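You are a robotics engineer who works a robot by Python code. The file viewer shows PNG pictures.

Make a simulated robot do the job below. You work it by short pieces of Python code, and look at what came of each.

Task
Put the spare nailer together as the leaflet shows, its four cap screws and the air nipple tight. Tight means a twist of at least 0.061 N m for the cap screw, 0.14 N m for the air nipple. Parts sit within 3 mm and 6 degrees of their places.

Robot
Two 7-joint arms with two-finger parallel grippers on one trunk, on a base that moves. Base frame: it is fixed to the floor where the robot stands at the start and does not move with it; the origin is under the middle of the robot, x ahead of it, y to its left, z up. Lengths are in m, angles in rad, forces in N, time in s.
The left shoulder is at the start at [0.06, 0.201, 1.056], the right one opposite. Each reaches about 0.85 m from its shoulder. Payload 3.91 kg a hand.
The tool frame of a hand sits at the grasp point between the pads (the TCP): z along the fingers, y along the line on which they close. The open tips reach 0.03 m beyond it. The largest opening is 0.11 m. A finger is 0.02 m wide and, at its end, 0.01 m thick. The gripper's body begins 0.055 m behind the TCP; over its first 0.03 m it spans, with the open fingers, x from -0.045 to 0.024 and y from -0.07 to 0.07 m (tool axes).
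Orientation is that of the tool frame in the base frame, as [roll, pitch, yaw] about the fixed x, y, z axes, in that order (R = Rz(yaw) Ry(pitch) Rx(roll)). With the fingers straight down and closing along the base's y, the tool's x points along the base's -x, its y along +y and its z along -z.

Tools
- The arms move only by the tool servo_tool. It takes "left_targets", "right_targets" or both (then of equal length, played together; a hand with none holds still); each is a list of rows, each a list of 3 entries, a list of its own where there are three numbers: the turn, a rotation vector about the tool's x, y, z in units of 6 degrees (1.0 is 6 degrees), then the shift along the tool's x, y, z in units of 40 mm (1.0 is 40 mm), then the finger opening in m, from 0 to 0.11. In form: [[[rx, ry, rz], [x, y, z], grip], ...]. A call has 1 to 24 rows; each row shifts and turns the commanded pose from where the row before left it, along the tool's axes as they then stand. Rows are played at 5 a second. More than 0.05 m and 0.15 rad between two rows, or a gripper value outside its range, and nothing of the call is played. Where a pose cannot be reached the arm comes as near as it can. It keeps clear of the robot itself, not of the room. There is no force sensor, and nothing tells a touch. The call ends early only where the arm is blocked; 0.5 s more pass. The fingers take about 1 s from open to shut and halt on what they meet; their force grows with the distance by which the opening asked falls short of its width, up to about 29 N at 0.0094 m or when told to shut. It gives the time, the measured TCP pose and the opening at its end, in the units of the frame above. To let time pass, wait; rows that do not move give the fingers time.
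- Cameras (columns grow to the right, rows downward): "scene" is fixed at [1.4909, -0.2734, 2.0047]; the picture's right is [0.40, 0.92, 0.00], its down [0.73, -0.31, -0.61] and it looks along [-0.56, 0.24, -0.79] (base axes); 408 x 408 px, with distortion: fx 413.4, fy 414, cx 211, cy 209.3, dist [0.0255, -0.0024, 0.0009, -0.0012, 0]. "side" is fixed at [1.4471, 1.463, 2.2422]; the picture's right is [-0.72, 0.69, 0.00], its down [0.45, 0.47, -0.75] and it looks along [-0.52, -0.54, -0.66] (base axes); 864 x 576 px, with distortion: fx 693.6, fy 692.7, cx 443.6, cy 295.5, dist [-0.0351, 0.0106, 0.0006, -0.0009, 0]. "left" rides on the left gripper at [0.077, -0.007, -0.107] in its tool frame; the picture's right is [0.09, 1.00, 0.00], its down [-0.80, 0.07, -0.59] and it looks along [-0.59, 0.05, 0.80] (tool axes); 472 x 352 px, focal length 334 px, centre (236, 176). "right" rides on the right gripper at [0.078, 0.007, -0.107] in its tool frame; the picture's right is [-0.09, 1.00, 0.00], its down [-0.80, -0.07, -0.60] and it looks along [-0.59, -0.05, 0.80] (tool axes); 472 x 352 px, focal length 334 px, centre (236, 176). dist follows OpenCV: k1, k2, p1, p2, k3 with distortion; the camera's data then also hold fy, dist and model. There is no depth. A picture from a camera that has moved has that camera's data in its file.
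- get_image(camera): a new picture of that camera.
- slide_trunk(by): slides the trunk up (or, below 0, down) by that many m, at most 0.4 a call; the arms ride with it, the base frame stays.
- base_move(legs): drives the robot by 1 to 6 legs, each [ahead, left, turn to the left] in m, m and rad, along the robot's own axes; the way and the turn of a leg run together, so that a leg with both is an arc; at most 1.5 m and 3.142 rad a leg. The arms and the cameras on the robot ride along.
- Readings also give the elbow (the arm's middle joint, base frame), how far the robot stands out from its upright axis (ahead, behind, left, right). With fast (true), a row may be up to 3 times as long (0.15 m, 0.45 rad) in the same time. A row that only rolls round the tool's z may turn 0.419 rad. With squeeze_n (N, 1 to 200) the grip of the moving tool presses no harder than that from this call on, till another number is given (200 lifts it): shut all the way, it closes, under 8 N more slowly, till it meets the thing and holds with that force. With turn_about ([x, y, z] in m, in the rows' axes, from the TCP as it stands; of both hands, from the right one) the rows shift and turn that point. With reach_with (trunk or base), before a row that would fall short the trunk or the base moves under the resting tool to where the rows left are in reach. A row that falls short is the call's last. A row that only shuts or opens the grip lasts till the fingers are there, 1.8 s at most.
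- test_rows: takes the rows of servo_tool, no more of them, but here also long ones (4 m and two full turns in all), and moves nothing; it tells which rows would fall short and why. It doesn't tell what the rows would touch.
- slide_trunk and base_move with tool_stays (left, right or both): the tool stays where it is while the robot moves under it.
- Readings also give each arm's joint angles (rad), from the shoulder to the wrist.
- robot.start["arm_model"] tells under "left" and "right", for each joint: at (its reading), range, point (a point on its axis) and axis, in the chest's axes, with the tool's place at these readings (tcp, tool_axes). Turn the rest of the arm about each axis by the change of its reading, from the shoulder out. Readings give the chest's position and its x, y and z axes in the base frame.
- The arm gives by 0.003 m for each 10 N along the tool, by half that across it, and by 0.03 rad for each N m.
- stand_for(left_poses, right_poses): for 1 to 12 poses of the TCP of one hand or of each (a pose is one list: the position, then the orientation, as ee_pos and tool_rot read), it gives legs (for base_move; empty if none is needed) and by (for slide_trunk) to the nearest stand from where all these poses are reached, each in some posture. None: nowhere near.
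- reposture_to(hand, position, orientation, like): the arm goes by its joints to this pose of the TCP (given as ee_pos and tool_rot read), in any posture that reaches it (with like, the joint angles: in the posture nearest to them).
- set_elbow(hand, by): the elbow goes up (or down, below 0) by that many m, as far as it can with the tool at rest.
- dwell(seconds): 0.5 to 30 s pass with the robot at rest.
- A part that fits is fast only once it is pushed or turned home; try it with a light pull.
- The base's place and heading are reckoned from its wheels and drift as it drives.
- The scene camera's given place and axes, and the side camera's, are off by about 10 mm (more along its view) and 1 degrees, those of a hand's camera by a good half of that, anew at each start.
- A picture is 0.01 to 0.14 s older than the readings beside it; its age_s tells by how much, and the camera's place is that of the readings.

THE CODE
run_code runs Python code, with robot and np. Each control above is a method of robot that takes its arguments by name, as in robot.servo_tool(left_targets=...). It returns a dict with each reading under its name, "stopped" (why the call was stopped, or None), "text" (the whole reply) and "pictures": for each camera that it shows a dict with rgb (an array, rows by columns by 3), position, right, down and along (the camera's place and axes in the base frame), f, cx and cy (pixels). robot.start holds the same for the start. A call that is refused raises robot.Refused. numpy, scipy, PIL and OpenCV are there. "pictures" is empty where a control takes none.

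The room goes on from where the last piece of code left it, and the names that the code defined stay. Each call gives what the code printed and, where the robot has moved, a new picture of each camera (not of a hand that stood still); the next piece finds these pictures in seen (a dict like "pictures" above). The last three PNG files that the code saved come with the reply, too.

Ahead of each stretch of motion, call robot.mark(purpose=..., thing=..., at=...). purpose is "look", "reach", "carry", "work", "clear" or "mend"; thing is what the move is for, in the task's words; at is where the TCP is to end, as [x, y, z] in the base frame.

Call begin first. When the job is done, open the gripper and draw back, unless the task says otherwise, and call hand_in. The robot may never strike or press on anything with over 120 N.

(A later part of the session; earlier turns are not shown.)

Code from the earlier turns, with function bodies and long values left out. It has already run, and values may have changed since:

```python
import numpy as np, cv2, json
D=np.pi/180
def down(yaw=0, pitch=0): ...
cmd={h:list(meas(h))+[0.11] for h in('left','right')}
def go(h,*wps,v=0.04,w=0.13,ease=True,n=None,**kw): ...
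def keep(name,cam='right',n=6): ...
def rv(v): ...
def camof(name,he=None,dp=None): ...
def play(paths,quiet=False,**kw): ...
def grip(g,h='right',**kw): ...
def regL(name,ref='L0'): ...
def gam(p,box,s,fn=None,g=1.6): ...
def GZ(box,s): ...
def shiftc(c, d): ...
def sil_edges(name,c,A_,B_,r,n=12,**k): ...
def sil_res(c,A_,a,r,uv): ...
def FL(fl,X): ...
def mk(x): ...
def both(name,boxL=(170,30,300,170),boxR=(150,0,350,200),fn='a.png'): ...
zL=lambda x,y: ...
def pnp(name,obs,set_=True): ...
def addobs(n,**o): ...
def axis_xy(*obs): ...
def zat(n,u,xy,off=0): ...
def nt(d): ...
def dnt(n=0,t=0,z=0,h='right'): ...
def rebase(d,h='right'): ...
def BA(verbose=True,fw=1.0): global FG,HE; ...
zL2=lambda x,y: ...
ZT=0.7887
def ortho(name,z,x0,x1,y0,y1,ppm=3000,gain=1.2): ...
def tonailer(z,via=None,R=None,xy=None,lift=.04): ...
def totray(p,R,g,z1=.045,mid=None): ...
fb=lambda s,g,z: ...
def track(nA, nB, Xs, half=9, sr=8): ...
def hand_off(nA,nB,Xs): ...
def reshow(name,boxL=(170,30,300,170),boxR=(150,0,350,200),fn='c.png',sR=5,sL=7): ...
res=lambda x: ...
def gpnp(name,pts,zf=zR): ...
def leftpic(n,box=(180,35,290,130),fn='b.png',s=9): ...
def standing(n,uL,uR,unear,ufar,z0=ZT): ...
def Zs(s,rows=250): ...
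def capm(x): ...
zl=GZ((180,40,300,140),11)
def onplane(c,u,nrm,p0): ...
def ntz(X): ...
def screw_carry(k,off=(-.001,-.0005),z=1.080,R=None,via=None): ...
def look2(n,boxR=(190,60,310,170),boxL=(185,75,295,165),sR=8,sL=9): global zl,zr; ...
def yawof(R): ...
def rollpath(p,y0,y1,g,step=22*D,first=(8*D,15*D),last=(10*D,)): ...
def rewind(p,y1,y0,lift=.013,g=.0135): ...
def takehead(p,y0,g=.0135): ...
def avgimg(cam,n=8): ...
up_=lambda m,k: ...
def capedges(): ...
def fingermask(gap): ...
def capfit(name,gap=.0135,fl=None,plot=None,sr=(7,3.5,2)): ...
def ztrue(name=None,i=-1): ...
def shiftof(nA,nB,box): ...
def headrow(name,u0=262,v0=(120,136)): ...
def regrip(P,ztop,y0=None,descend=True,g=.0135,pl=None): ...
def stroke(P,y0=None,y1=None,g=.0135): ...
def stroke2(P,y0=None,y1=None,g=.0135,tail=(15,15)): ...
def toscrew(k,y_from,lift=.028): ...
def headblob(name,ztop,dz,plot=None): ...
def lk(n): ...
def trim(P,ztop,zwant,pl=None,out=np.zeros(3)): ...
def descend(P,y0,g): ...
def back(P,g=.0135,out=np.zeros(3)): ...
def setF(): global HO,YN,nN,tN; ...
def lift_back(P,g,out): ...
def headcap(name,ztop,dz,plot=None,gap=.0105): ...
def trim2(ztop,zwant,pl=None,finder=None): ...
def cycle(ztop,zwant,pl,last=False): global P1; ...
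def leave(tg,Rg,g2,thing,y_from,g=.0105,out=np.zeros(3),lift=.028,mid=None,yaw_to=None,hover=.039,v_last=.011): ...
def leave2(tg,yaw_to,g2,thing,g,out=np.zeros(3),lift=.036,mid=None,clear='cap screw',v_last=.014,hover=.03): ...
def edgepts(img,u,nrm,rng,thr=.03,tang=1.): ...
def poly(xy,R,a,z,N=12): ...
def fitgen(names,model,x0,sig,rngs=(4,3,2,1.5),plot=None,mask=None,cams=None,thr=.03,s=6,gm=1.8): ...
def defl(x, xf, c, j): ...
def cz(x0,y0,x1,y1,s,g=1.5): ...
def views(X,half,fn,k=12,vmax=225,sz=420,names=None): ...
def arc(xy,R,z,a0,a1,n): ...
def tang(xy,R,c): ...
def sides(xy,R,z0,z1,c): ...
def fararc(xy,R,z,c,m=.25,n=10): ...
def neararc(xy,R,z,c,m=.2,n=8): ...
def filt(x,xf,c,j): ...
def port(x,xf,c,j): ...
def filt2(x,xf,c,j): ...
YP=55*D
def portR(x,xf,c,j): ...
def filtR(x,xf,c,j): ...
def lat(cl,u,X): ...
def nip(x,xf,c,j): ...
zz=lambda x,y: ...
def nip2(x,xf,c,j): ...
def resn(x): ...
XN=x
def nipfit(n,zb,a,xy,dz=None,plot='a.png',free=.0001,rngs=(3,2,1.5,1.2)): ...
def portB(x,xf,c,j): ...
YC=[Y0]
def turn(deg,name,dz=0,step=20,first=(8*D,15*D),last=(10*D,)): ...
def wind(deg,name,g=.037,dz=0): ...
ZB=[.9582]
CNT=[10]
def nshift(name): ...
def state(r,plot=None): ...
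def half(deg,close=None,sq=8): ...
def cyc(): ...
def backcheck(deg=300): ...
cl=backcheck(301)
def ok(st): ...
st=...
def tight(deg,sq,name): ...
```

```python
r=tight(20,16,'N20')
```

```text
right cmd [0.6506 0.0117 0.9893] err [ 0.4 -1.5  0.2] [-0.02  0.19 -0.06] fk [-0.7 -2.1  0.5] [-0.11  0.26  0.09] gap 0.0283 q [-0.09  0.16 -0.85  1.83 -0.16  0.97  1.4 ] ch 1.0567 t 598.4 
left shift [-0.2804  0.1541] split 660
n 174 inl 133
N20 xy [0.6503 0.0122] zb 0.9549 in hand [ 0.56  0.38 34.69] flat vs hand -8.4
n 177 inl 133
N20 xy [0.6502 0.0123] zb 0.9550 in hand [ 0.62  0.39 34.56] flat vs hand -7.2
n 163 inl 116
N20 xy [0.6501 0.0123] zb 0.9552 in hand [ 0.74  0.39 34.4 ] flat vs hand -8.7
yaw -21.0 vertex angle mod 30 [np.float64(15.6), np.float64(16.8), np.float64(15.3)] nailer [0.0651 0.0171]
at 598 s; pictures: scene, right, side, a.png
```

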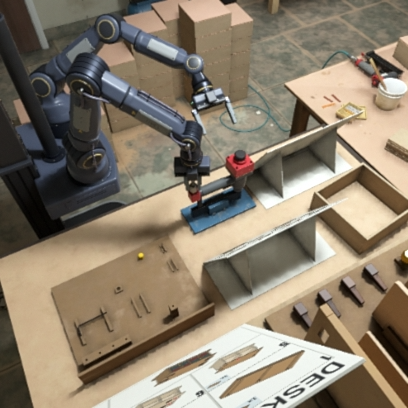

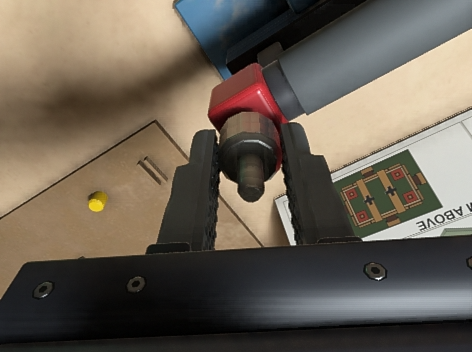

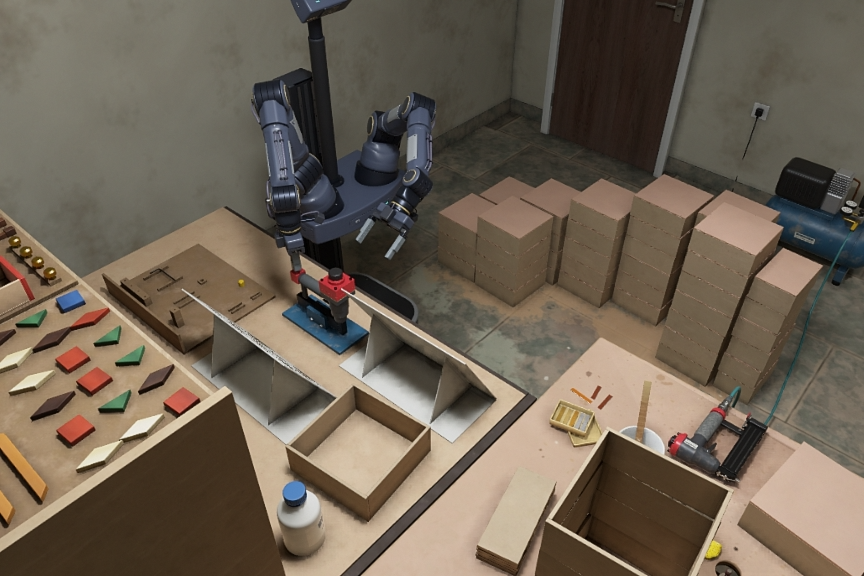

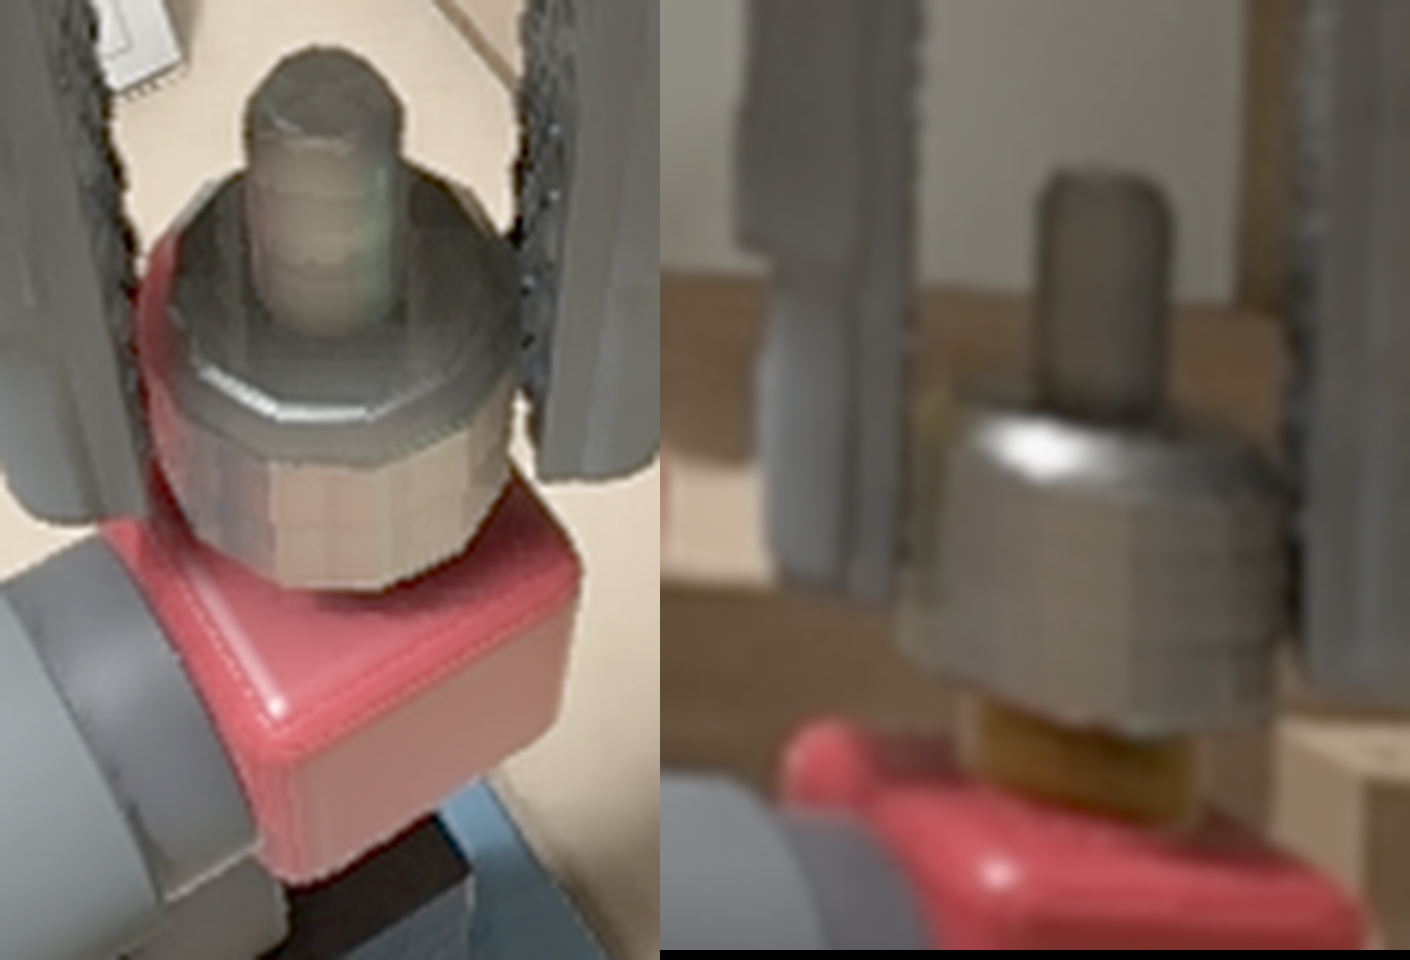

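```python
PSI_=YC[0];YDc=15*D
r=leave2([0.7303,-0.2192,0.844],YDc,.032,'dust cap',.037,lift=.05,mid=[([0.70,-0.10,1.0],.6)],clear='air nipple',hover=.04)
look2('Y1',boxR=(200,70,300,170),sR=8,boxL=(0,20,75,115),sL=10)
zt=ztrue();print(zt)
views(np.array([.7301,-.2194,.798]),.024,'b.png',k=8)
```

```text
right cmd [ 0.7303 -0.2192  0.844 ] err [ 0.2 -1.4 -1. ] [0.09 0.02 0.1 ] fk [-0.6 -1.   0.5] [0.17 0.1  0.25] gap 0.0323 q [-0.77 -0.43 -2.1   2.13 -0.82  0.57  0.65] ch 1.0569 t 602.8 
left shift [-0.3336  0.1486] split 800
0.8437339040195706
[(0.127, 'K2', (315, 44)), (0.143, 'K1', (309, 35)), (0.165, 'C2', (394, 145)), (0.165, 'r0', (394, 145)), (0.173, 'Y1', (247, 128)), (0.203, 'C1', (366, 105)), (0.355, 'N19', (35, 152)), (0.373, 'T1', (283, 26)), (0.395, 'N20', (97, 202)), (0.408, 'N7', (120, 213)), (0.411, 'N15', (348, 223)), (0.412, 'N8', (348, 222)), (0.412, 'N12', (348, 222))]
at 603 s; pictures: scene, right, side, a.png, b.png
```

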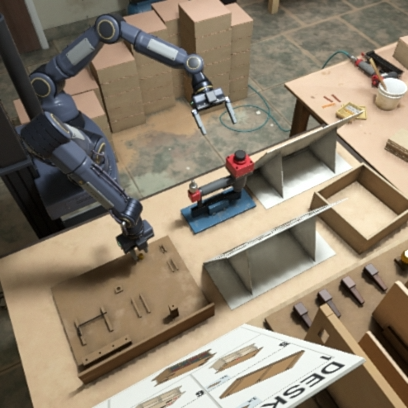

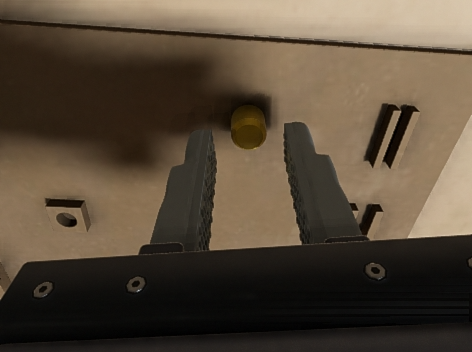

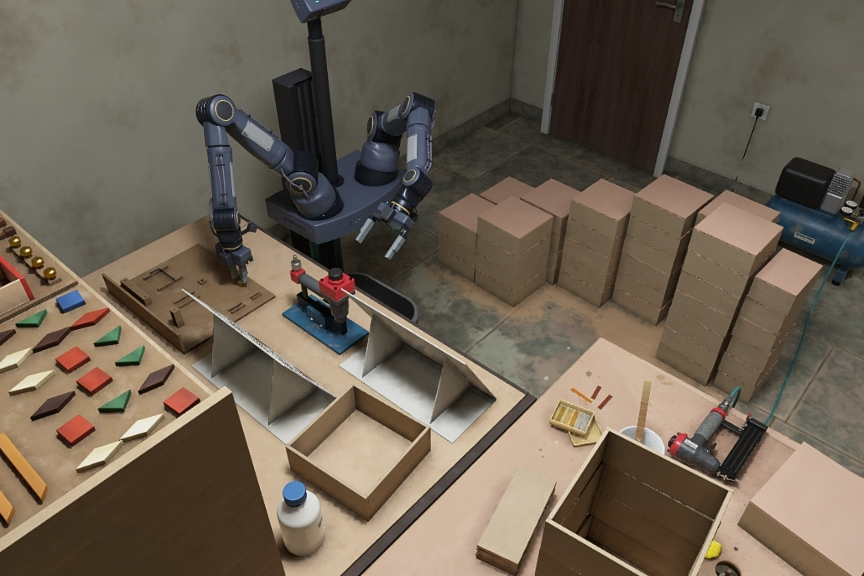

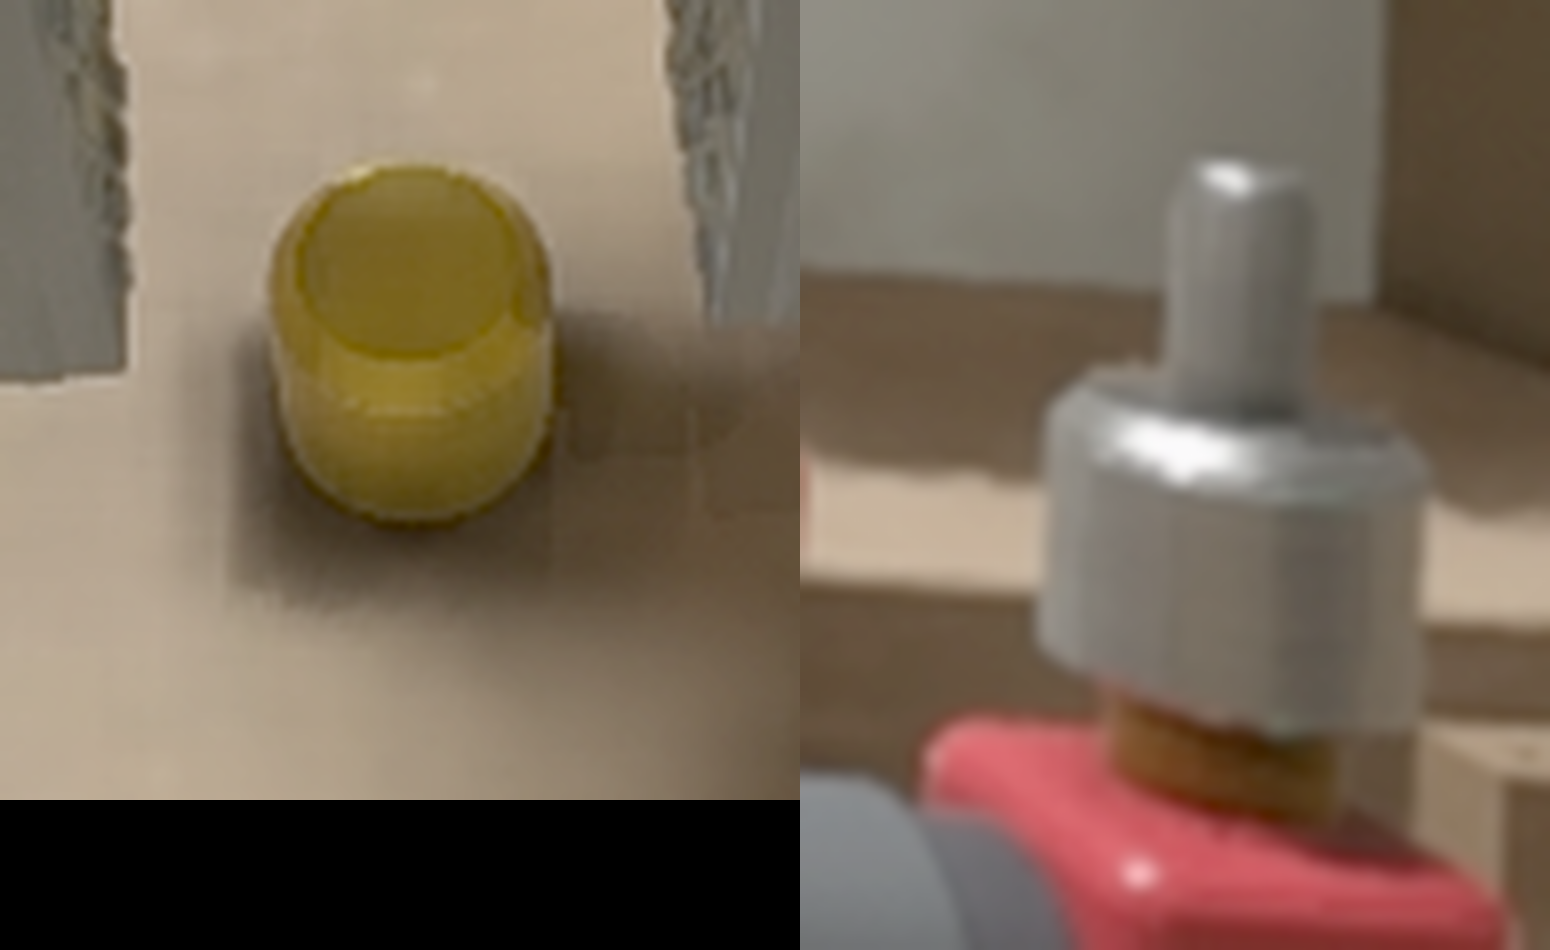

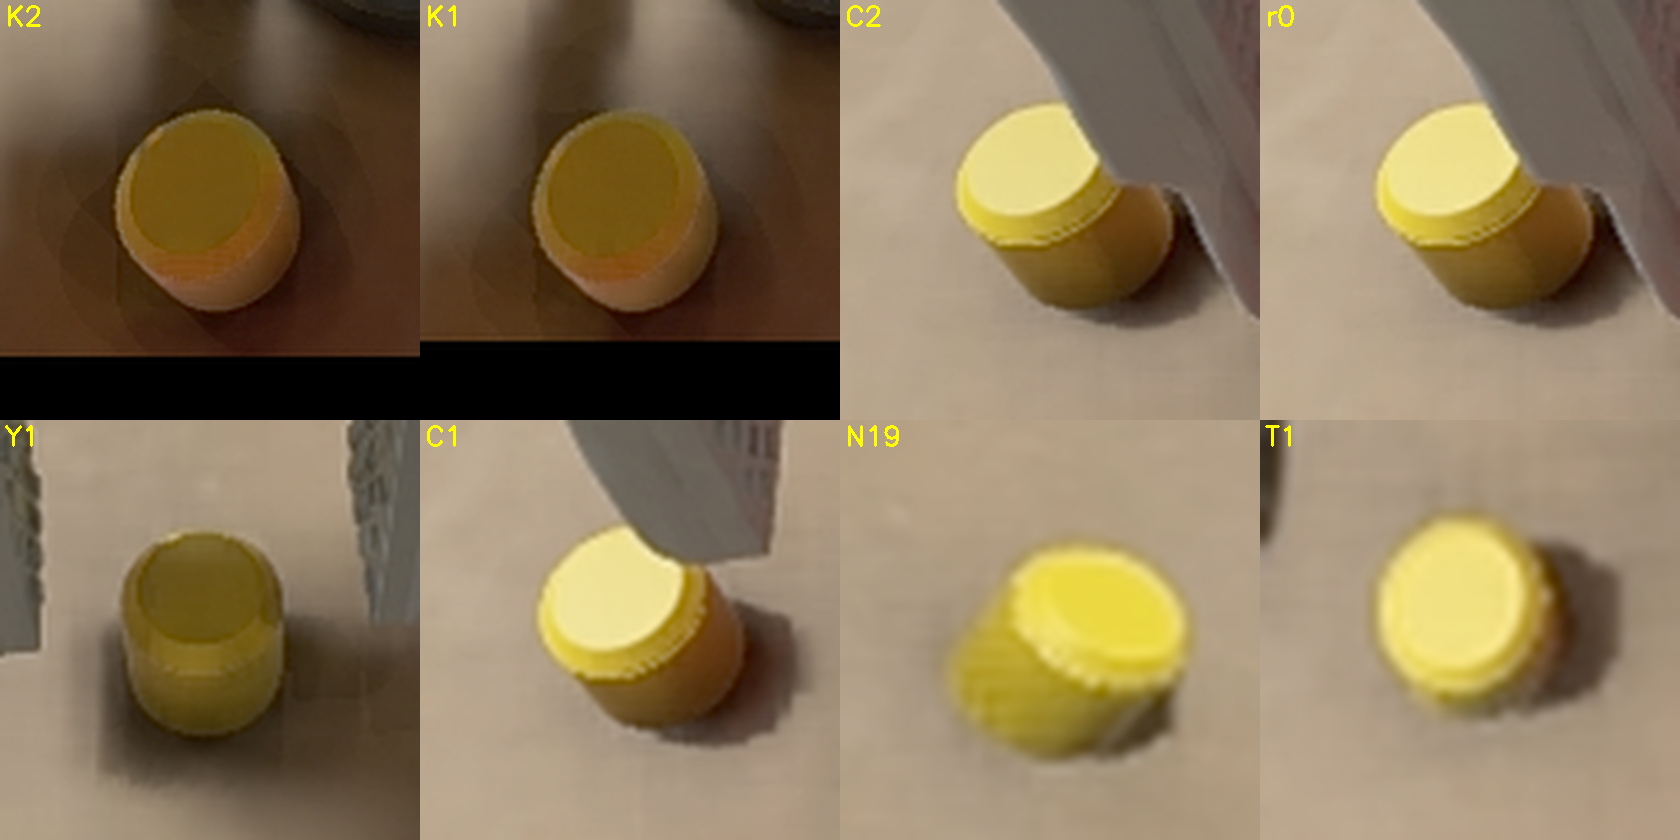

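```python
def dcap(x,xf,c,j):
    R,R1,z1,z2,zb=x[:5];xy=x[5:7]
    return sides(xy,R,zb+.001,z2,c)+arc(xy,R1,z1,0,2*np.pi,16)+neararc(xy,R,zb,c)+neararc(xy,R,z2,c)
c=camof('Y1',dp=np.r_[0,0,zt-cmd['right'][0][2],0,0,0])
x=fitgen(['Y1'],dcap,[.009,.0068,.8065,.803,ZT,.7303,-.2192],[.001,.001,.002,.002,.0001,.003,.003],plot='b.png',rngs=(3,2,1.5,1.2),cams=[c]);print(np.round(x,4));XC=x
assert np.linalg.norm(x[5:7]-[.7303,-.2192])<.003
tg=[x[5],x[6],0.8222]
robot.mark(purpose='reach',thing='dust cap',at=tg)
r=go('right',(tg,None,.028),v=.008,quiet=True)
r=grip(0.,squeeze_n=20);ZG=ztrue();print(ZG)
keep('Y2',n=8);c=camof('Y2',dp=np.r_[0,0,ZG-cmd['right'][0][2],0,0,0])
x=fitgen(['Y2'],dcap,XC,[.0003,.0003,.0005,.0005,.0001,.003,.003],plot='a.png',rngs=(3,2,1.5,1.2),cams=[c]);print(np.round(x,4))
HC=cmd['right'][1].T@(np.r_[x[5:7],ZT]-np.r_[cmd['right'][0][:2],ZG]);print(HC*1e3)
```

```text
n 74 inl 69
[ 0.009   0.0071  0.8074  0.8039  0.7887  0.7299 -0.2189]
right cmd [ 0.7299 -0.2189  0.8222] err [-0.7 -0.7  1.5] [0.19 0.29 0.04] fk [-0.2 -1.4  0.6] [0.21 0.09 0.04] gap 0.0172 q [-0.86 -0.48 -2.2   2.12 -0.93  0.53  0.74] ch 1.0569 t 606.0 
0.8232436703046275
n 75 inl 65
[ 0.0091  0.0072  0.8076  0.804   0.7887  0.7312 -0.2182]
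[-1.44    0.3102 34.5437]
at 606 s; pictures: scene, right, side, b.png, a.png
```

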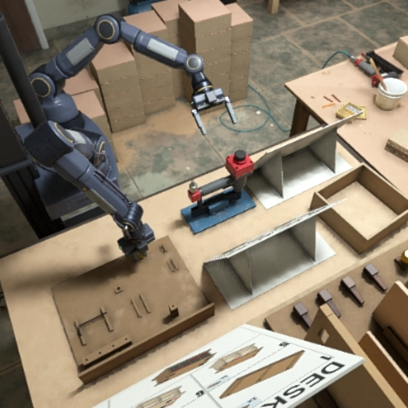

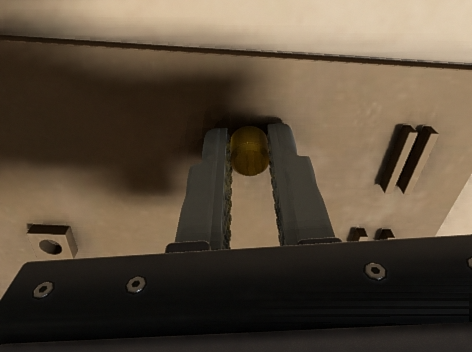

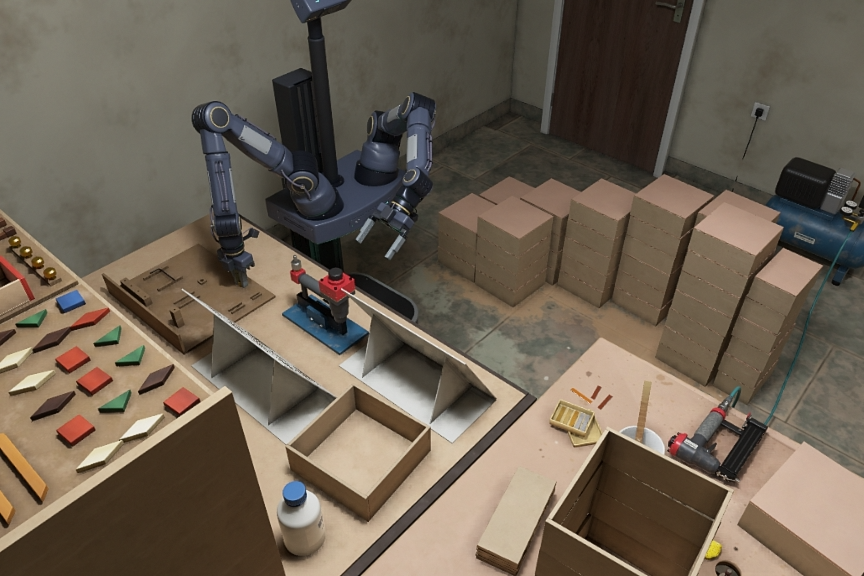

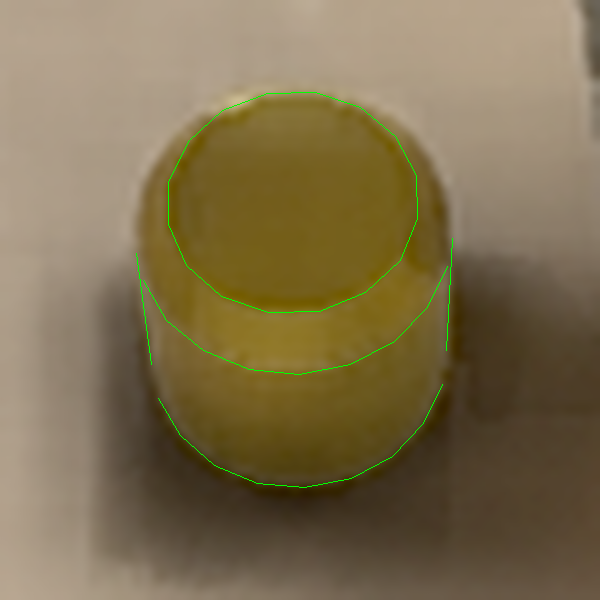

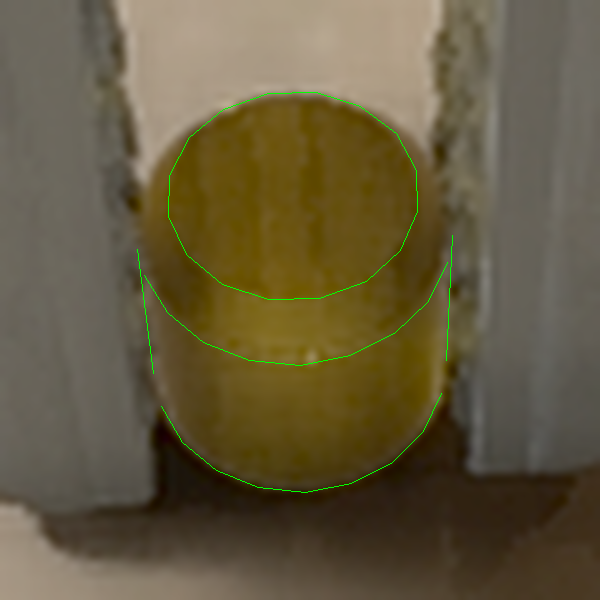

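```python
robot.mark(purpose='carry',thing='dust cap',at=[0.6497,0.0108,1.018])
r=go('right',(dnt(0,0,40),None),([0.695,-0.10,1.025],down(42*D)),([0.651,0.006,1.062],down(YP)),([0.6497,0.0108,1.0378],None),v=[.02,.045,.04,.011])
print('bottom',ztrue()-.0345)
look2('Y3',boxR=(200,75,300,185),sR=8,boxL=(0,50,75,140),sL=10)
```

```text
right cmd [0.6497 0.0108 1.0378] err [-0.4 -1.4  0.6] [ 0.1   0.04 -0.13] fk [-1.2 -2.5  1.6] [0.32 0.05 0.07] gap 0.0172 q [-0.22  0.05 -0.87  1.76 -0.26  1.14  0.17] ch 1.0564 t 609.5 
bottom 1.0041533956801496
left shift [-0.4163  0.1898] split 800
at 610 s; pictures: scene, right, side, a.png
```

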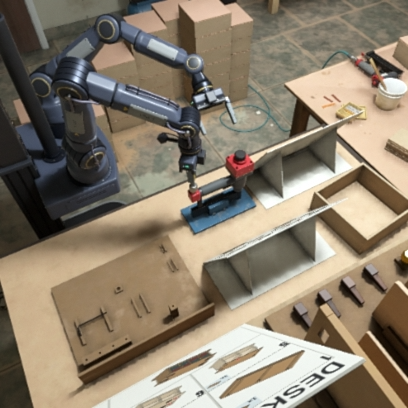

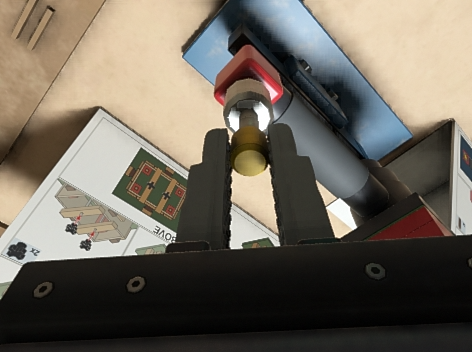

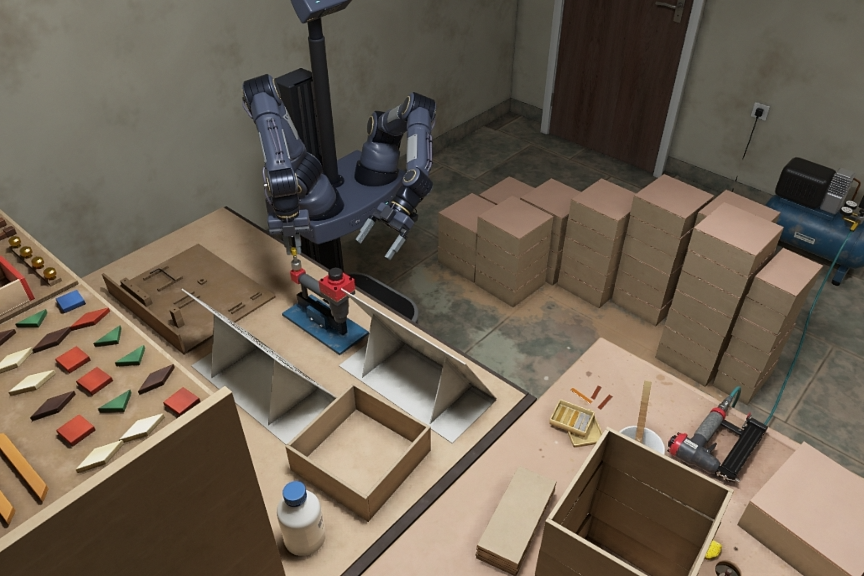

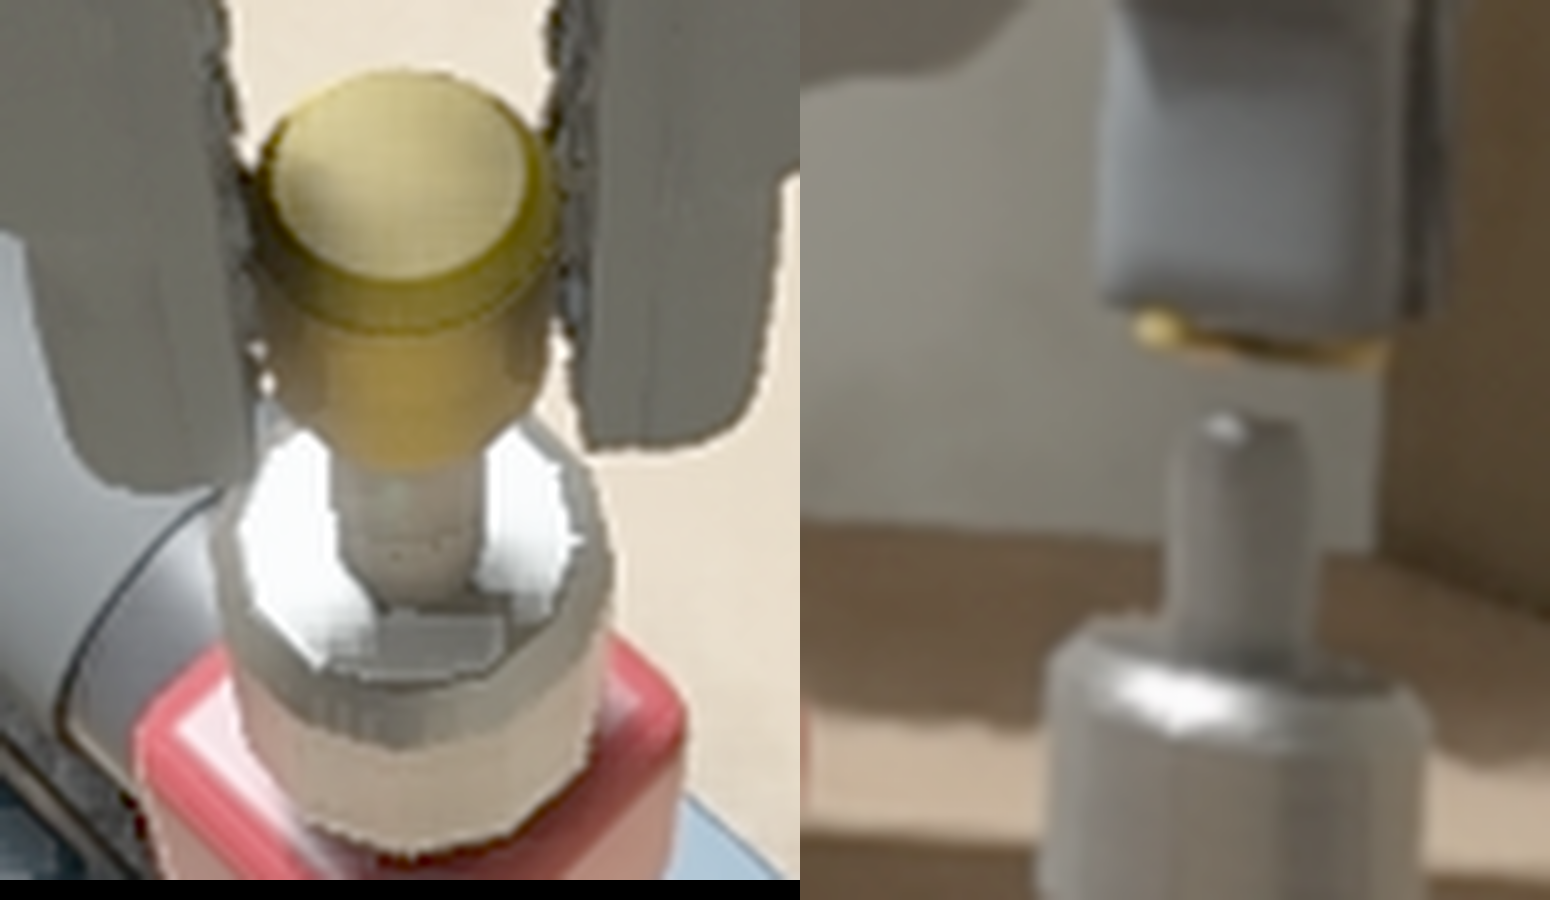

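```python
def capoff(n):
    dz=ztrue()-cmd['right'][0][2];c=camof(n,dp=np.r_[0,0,dz,0,0,0]);zb=ztrue()-HC[2];h=zb-ZT;q=cmd['right'][0]+cmd['right'][1]@HC
    x=fitgen([n],dcap,[XC[0],XC[1],XC[2]+h,XC[3]+h,zb,*q[:2]],[.0003,.0003,.0005,.0005,.0001,.002,.002],plot='b.png',rngs=(2,1.5,1.2),cams=[c]);xc=x[5:7]
    def m(x,xf,c,j):
        xy=x[:2];S=sides(xy,.0053,.979,.987,c);v=c[0][:2]-xf[:2]
        T=poly(xy,XN[0],x[2],.9777);M=poly(xy,XN[1],x[2],.9741);B=poly(xy,XN[1],x[2],.955)
        for k in range(12):
            an=xf[2]+(k+.5)*np.pi/6;cs=(v@[np.cos(an),np.sin(an)]-XN[1])/np.linalg.norm(v)
            if cs>-.35: S+=[(T[k],T[k+1]),(M[k],M[k+1])]
            if cs>.15: S.append((B[k],B[k+1]))
        return S
    y=fitgen([n],m,[.6505,.0125,16*D],[.003,.003,.05],plot='c.png',rngs=(3,2,1.5,1.2),cams=[c])
    print('cap',xc,'nipple',y[:2],'diff',(y[:2]-xc)*1e3,'tool',cmd['right'][1].T@np.r_[y[:2]-xc,0]*1e3);return xc,y[:2]
xc,xn=capoff('Y3');cl=camof('LY3')
for nm,u,X in [('capL',zl(1134,325),xc),('capR',zl(1391,348),xc),('stemL',zl(1170,490),xn),('stemR',zl(1314,500),xn),('stemtop',zl(1243,420),xn)]: print(nm,lat(cl,u,X))
```

```text
n 78 inl 70
n 100 inl 84
cap [0.6506 0.0125] nipple [0.65   0.0123] diff [-0.5972 -0.1497] tool [0.4652 0.4033 0.    ]
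capL (np.float64(0.00609729550370199), np.float64(1.006103720162615), array([0.4154, 0.9097]))
capR (np.float64(-0.013115495507874025), np.float64(1.0070320064189224), array([0.4154, 0.9097]))
stemL (np.float64(0.0030592488985819294), np.float64(0.992050730068311), array([0.4164, 0.9092]))
stemR (np.float64(-0.007702229820373017), np.float64(0.993092988991746), array([0.4164, 0.9092]))
stemtop (np.float64(-0.0021563062752470207), np.float64(0.999123998696321), array([0.4164, 0.9092]))
at 610 s; pictures: b.png, c.png
```

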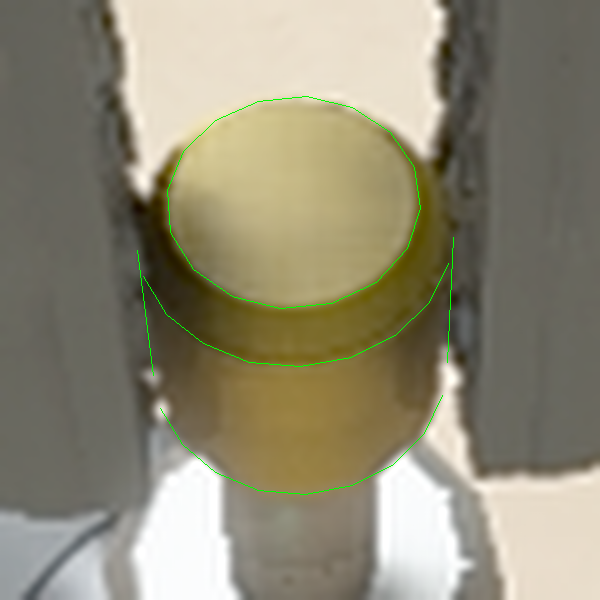

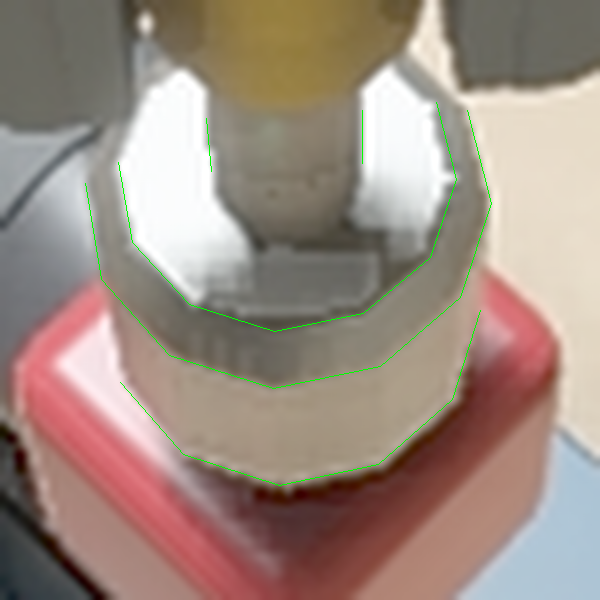

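```python
p=cmd['right'][0]+np.array([.1,.8,0])*1e-3
r=go('right',(p+[0,0,-.003],None),([p[0],p[1],1.0225],None),v=[.0025,.004])
print('bottom',ztrue()-.0345)
look2('Y4',boxR=(200,75,300,185),sR=8,boxL=(0,50,75,140),sL=10)
print(shiftof('Y3','Y4',(232,140,268,180)))
```

```text
right cmd [0.6498 0.0116 1.0225] err [ 0.6 -1.1 -0.3] [ 0.05  0.07 -0.08] fk [-0.4 -2.1  1.4] [ 0.01  0.04 -0.09] gap 0.0172 q [-0.19  0.09 -0.88  1.78 -0.23  1.09  0.14] ch 1.0564 t 611.5 
bottom 0.9882846469568951
left shift [-0.1156  0.1855] split 800
(array([-0.03,  0.  ]), 0.999)
at 612 s; pictures: scene, right, side, a.png
```

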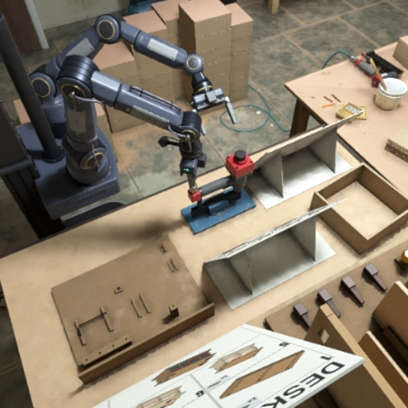

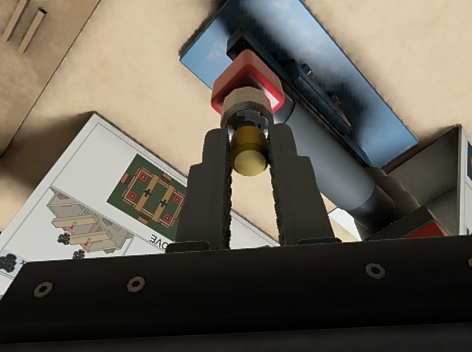

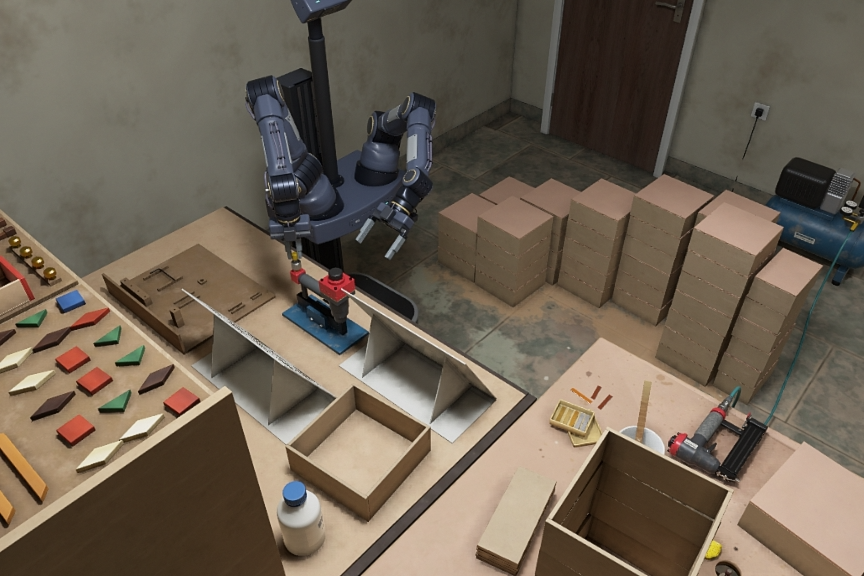

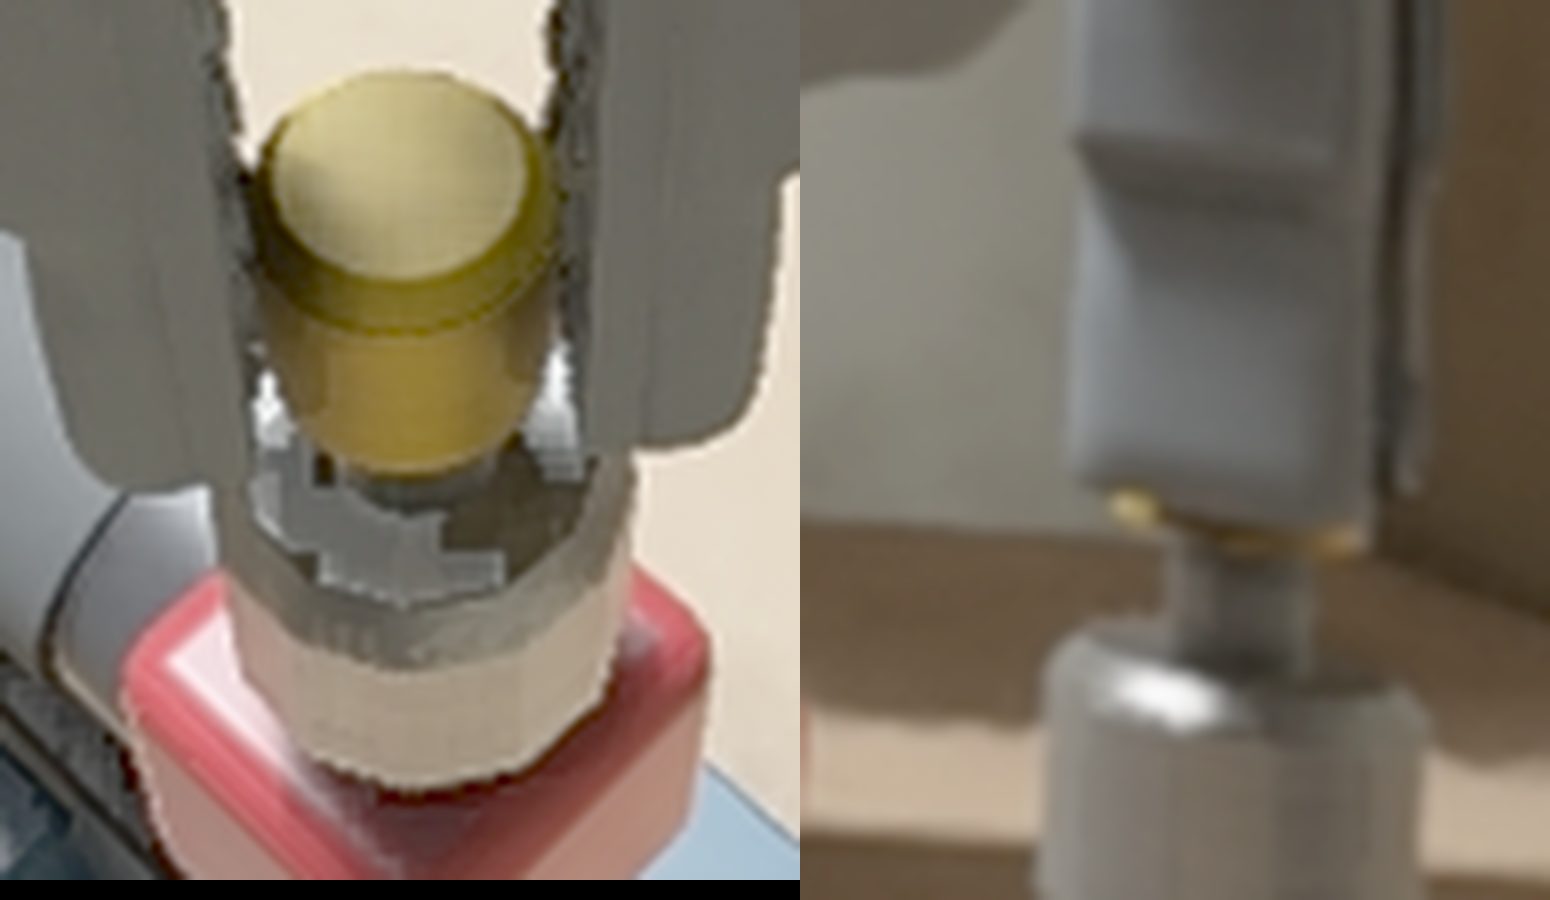

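```python
robot.mark(purpose='work',thing='dust cap',at=list(dnt(0,0,-9)))
r=go('right',(dnt(0,0,-9),None),v=.002)
print('bottom',ztrue()-.0345)
look2('Y5',boxR=(200,75,300,185),sR=8,boxL=(0,50,75,140),sL=10)
print(shiftof('Y3','Y5',(232,140,268,180)),nshift('Y5'))
```

```text
right cmd [0.6498 0.0116 1.0135] err [-0.3 -2.   2.4] [ 0.05  0.07 -0.08] fk [-0.2 -1.7  3.5] [0.13 0.11 0.04] gap 0.0172 q [-0.18  0.11 -0.88  1.79 -0.21  1.06  0.13] ch 1.0567 t 612.9 
bottom 0.9818738134653808
left shift [-0.2044 -0.0462] split 800
(array([0.02, 0.04]), 0.997) [ 0.2991 -0.0627]
at 613 s; pictures: scene, right, side, a.png
```

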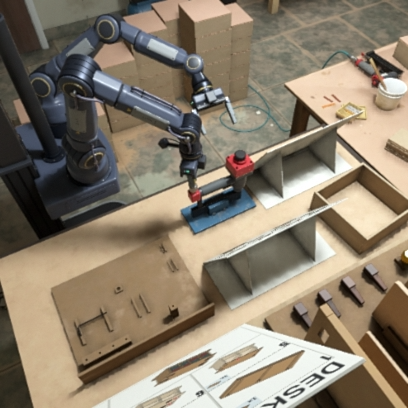

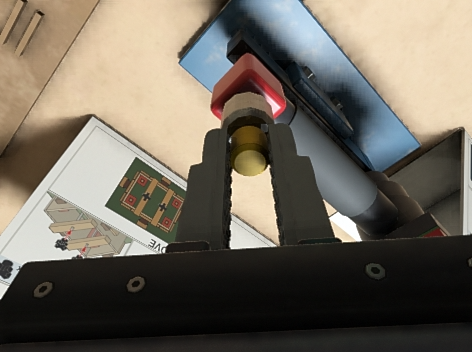

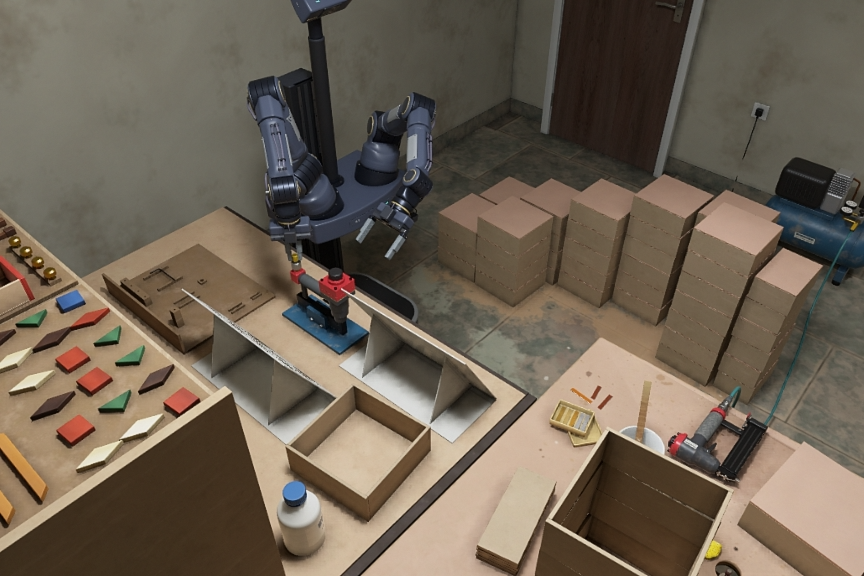

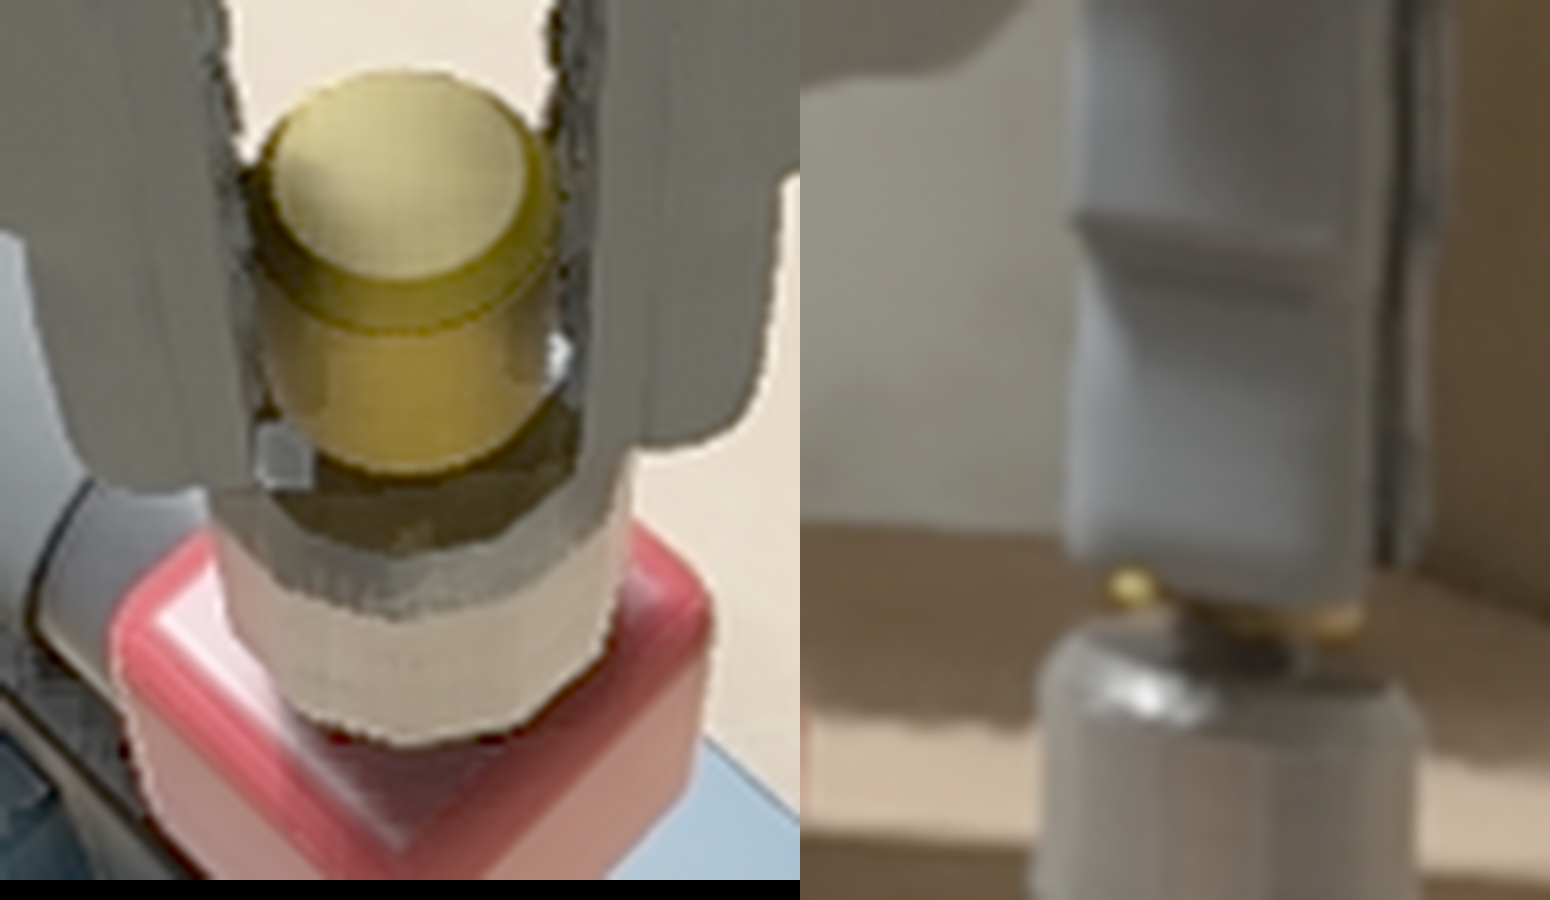

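```python
r=go('right',(dnt(0,0,-2.7),None),v=.0015)
print('bottom',ztrue()-.0345)
keep('Y6',n=8);keep('LY6','left',8)
print('in hand',shiftof('Y3','Y6',(232,140,268,180)),'finger vs nipple',shiftof('LY5','LY6',(20,82,50,120))[0],shiftof('LY5','LY6',(10,45,55,70))[0])
r=go('right',(dnt(0,0,6.9),None),v=.0025)
print('bottom',ztrue()-.0345)
look2('Y7',boxR=(200,75,300,185),sR=8,boxL=(0,50,75,140),sL=10)
print('in hand',shiftof('Y3','Y7',(232,140,268,180)),'finger vs nipple',shiftof('LY5','LY7',(20,82,50,120))[0],shiftof('LY5','LY7',(10,45,55,70))[0],nshift('Y7'))
```

```text
right cmd [0.6498 0.0116 1.0108] err [ 0.2 -1.4  4.6] [ 0.11 -0.04 -0.08] fk [ 0.6 -1.3  5.1] [ 0.17  0.03 -0.19] gap 0.0172 q [-0.17  0.11 -0.88  1.79 -0.21  1.06  0.13] ch 1.0566 t 613.8 
bottom 0.9810075554805799
in hand (array([-0.07,  0.6 ]), 0.993) finger vs nipple [ 0.86 -1.21] [0.08 0.23]
right cmd [0.6498 0.0116 1.0177] err [-0.4 -0.  -0.6] [ 0.15  0.01 -0.02] fk [-0.5 -2.3  0.5] [ 0.22  0.05 -0.07] gap 0.0172 q [-0.18  0.1  -0.88  1.8  -0.22  1.06  0.13] ch 1.0560 t 614.9 
bottom 0.9827225135881281
left shift [-0.3985 -0.0239] split 800
in hand (array([-0.05,  0.57]), 0.994) finger vs nipple [0.93 0.8 ] [-0.44  0.12] [0.0332 0.1251]
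at 615 s; pictures: scene, side, a.png
```

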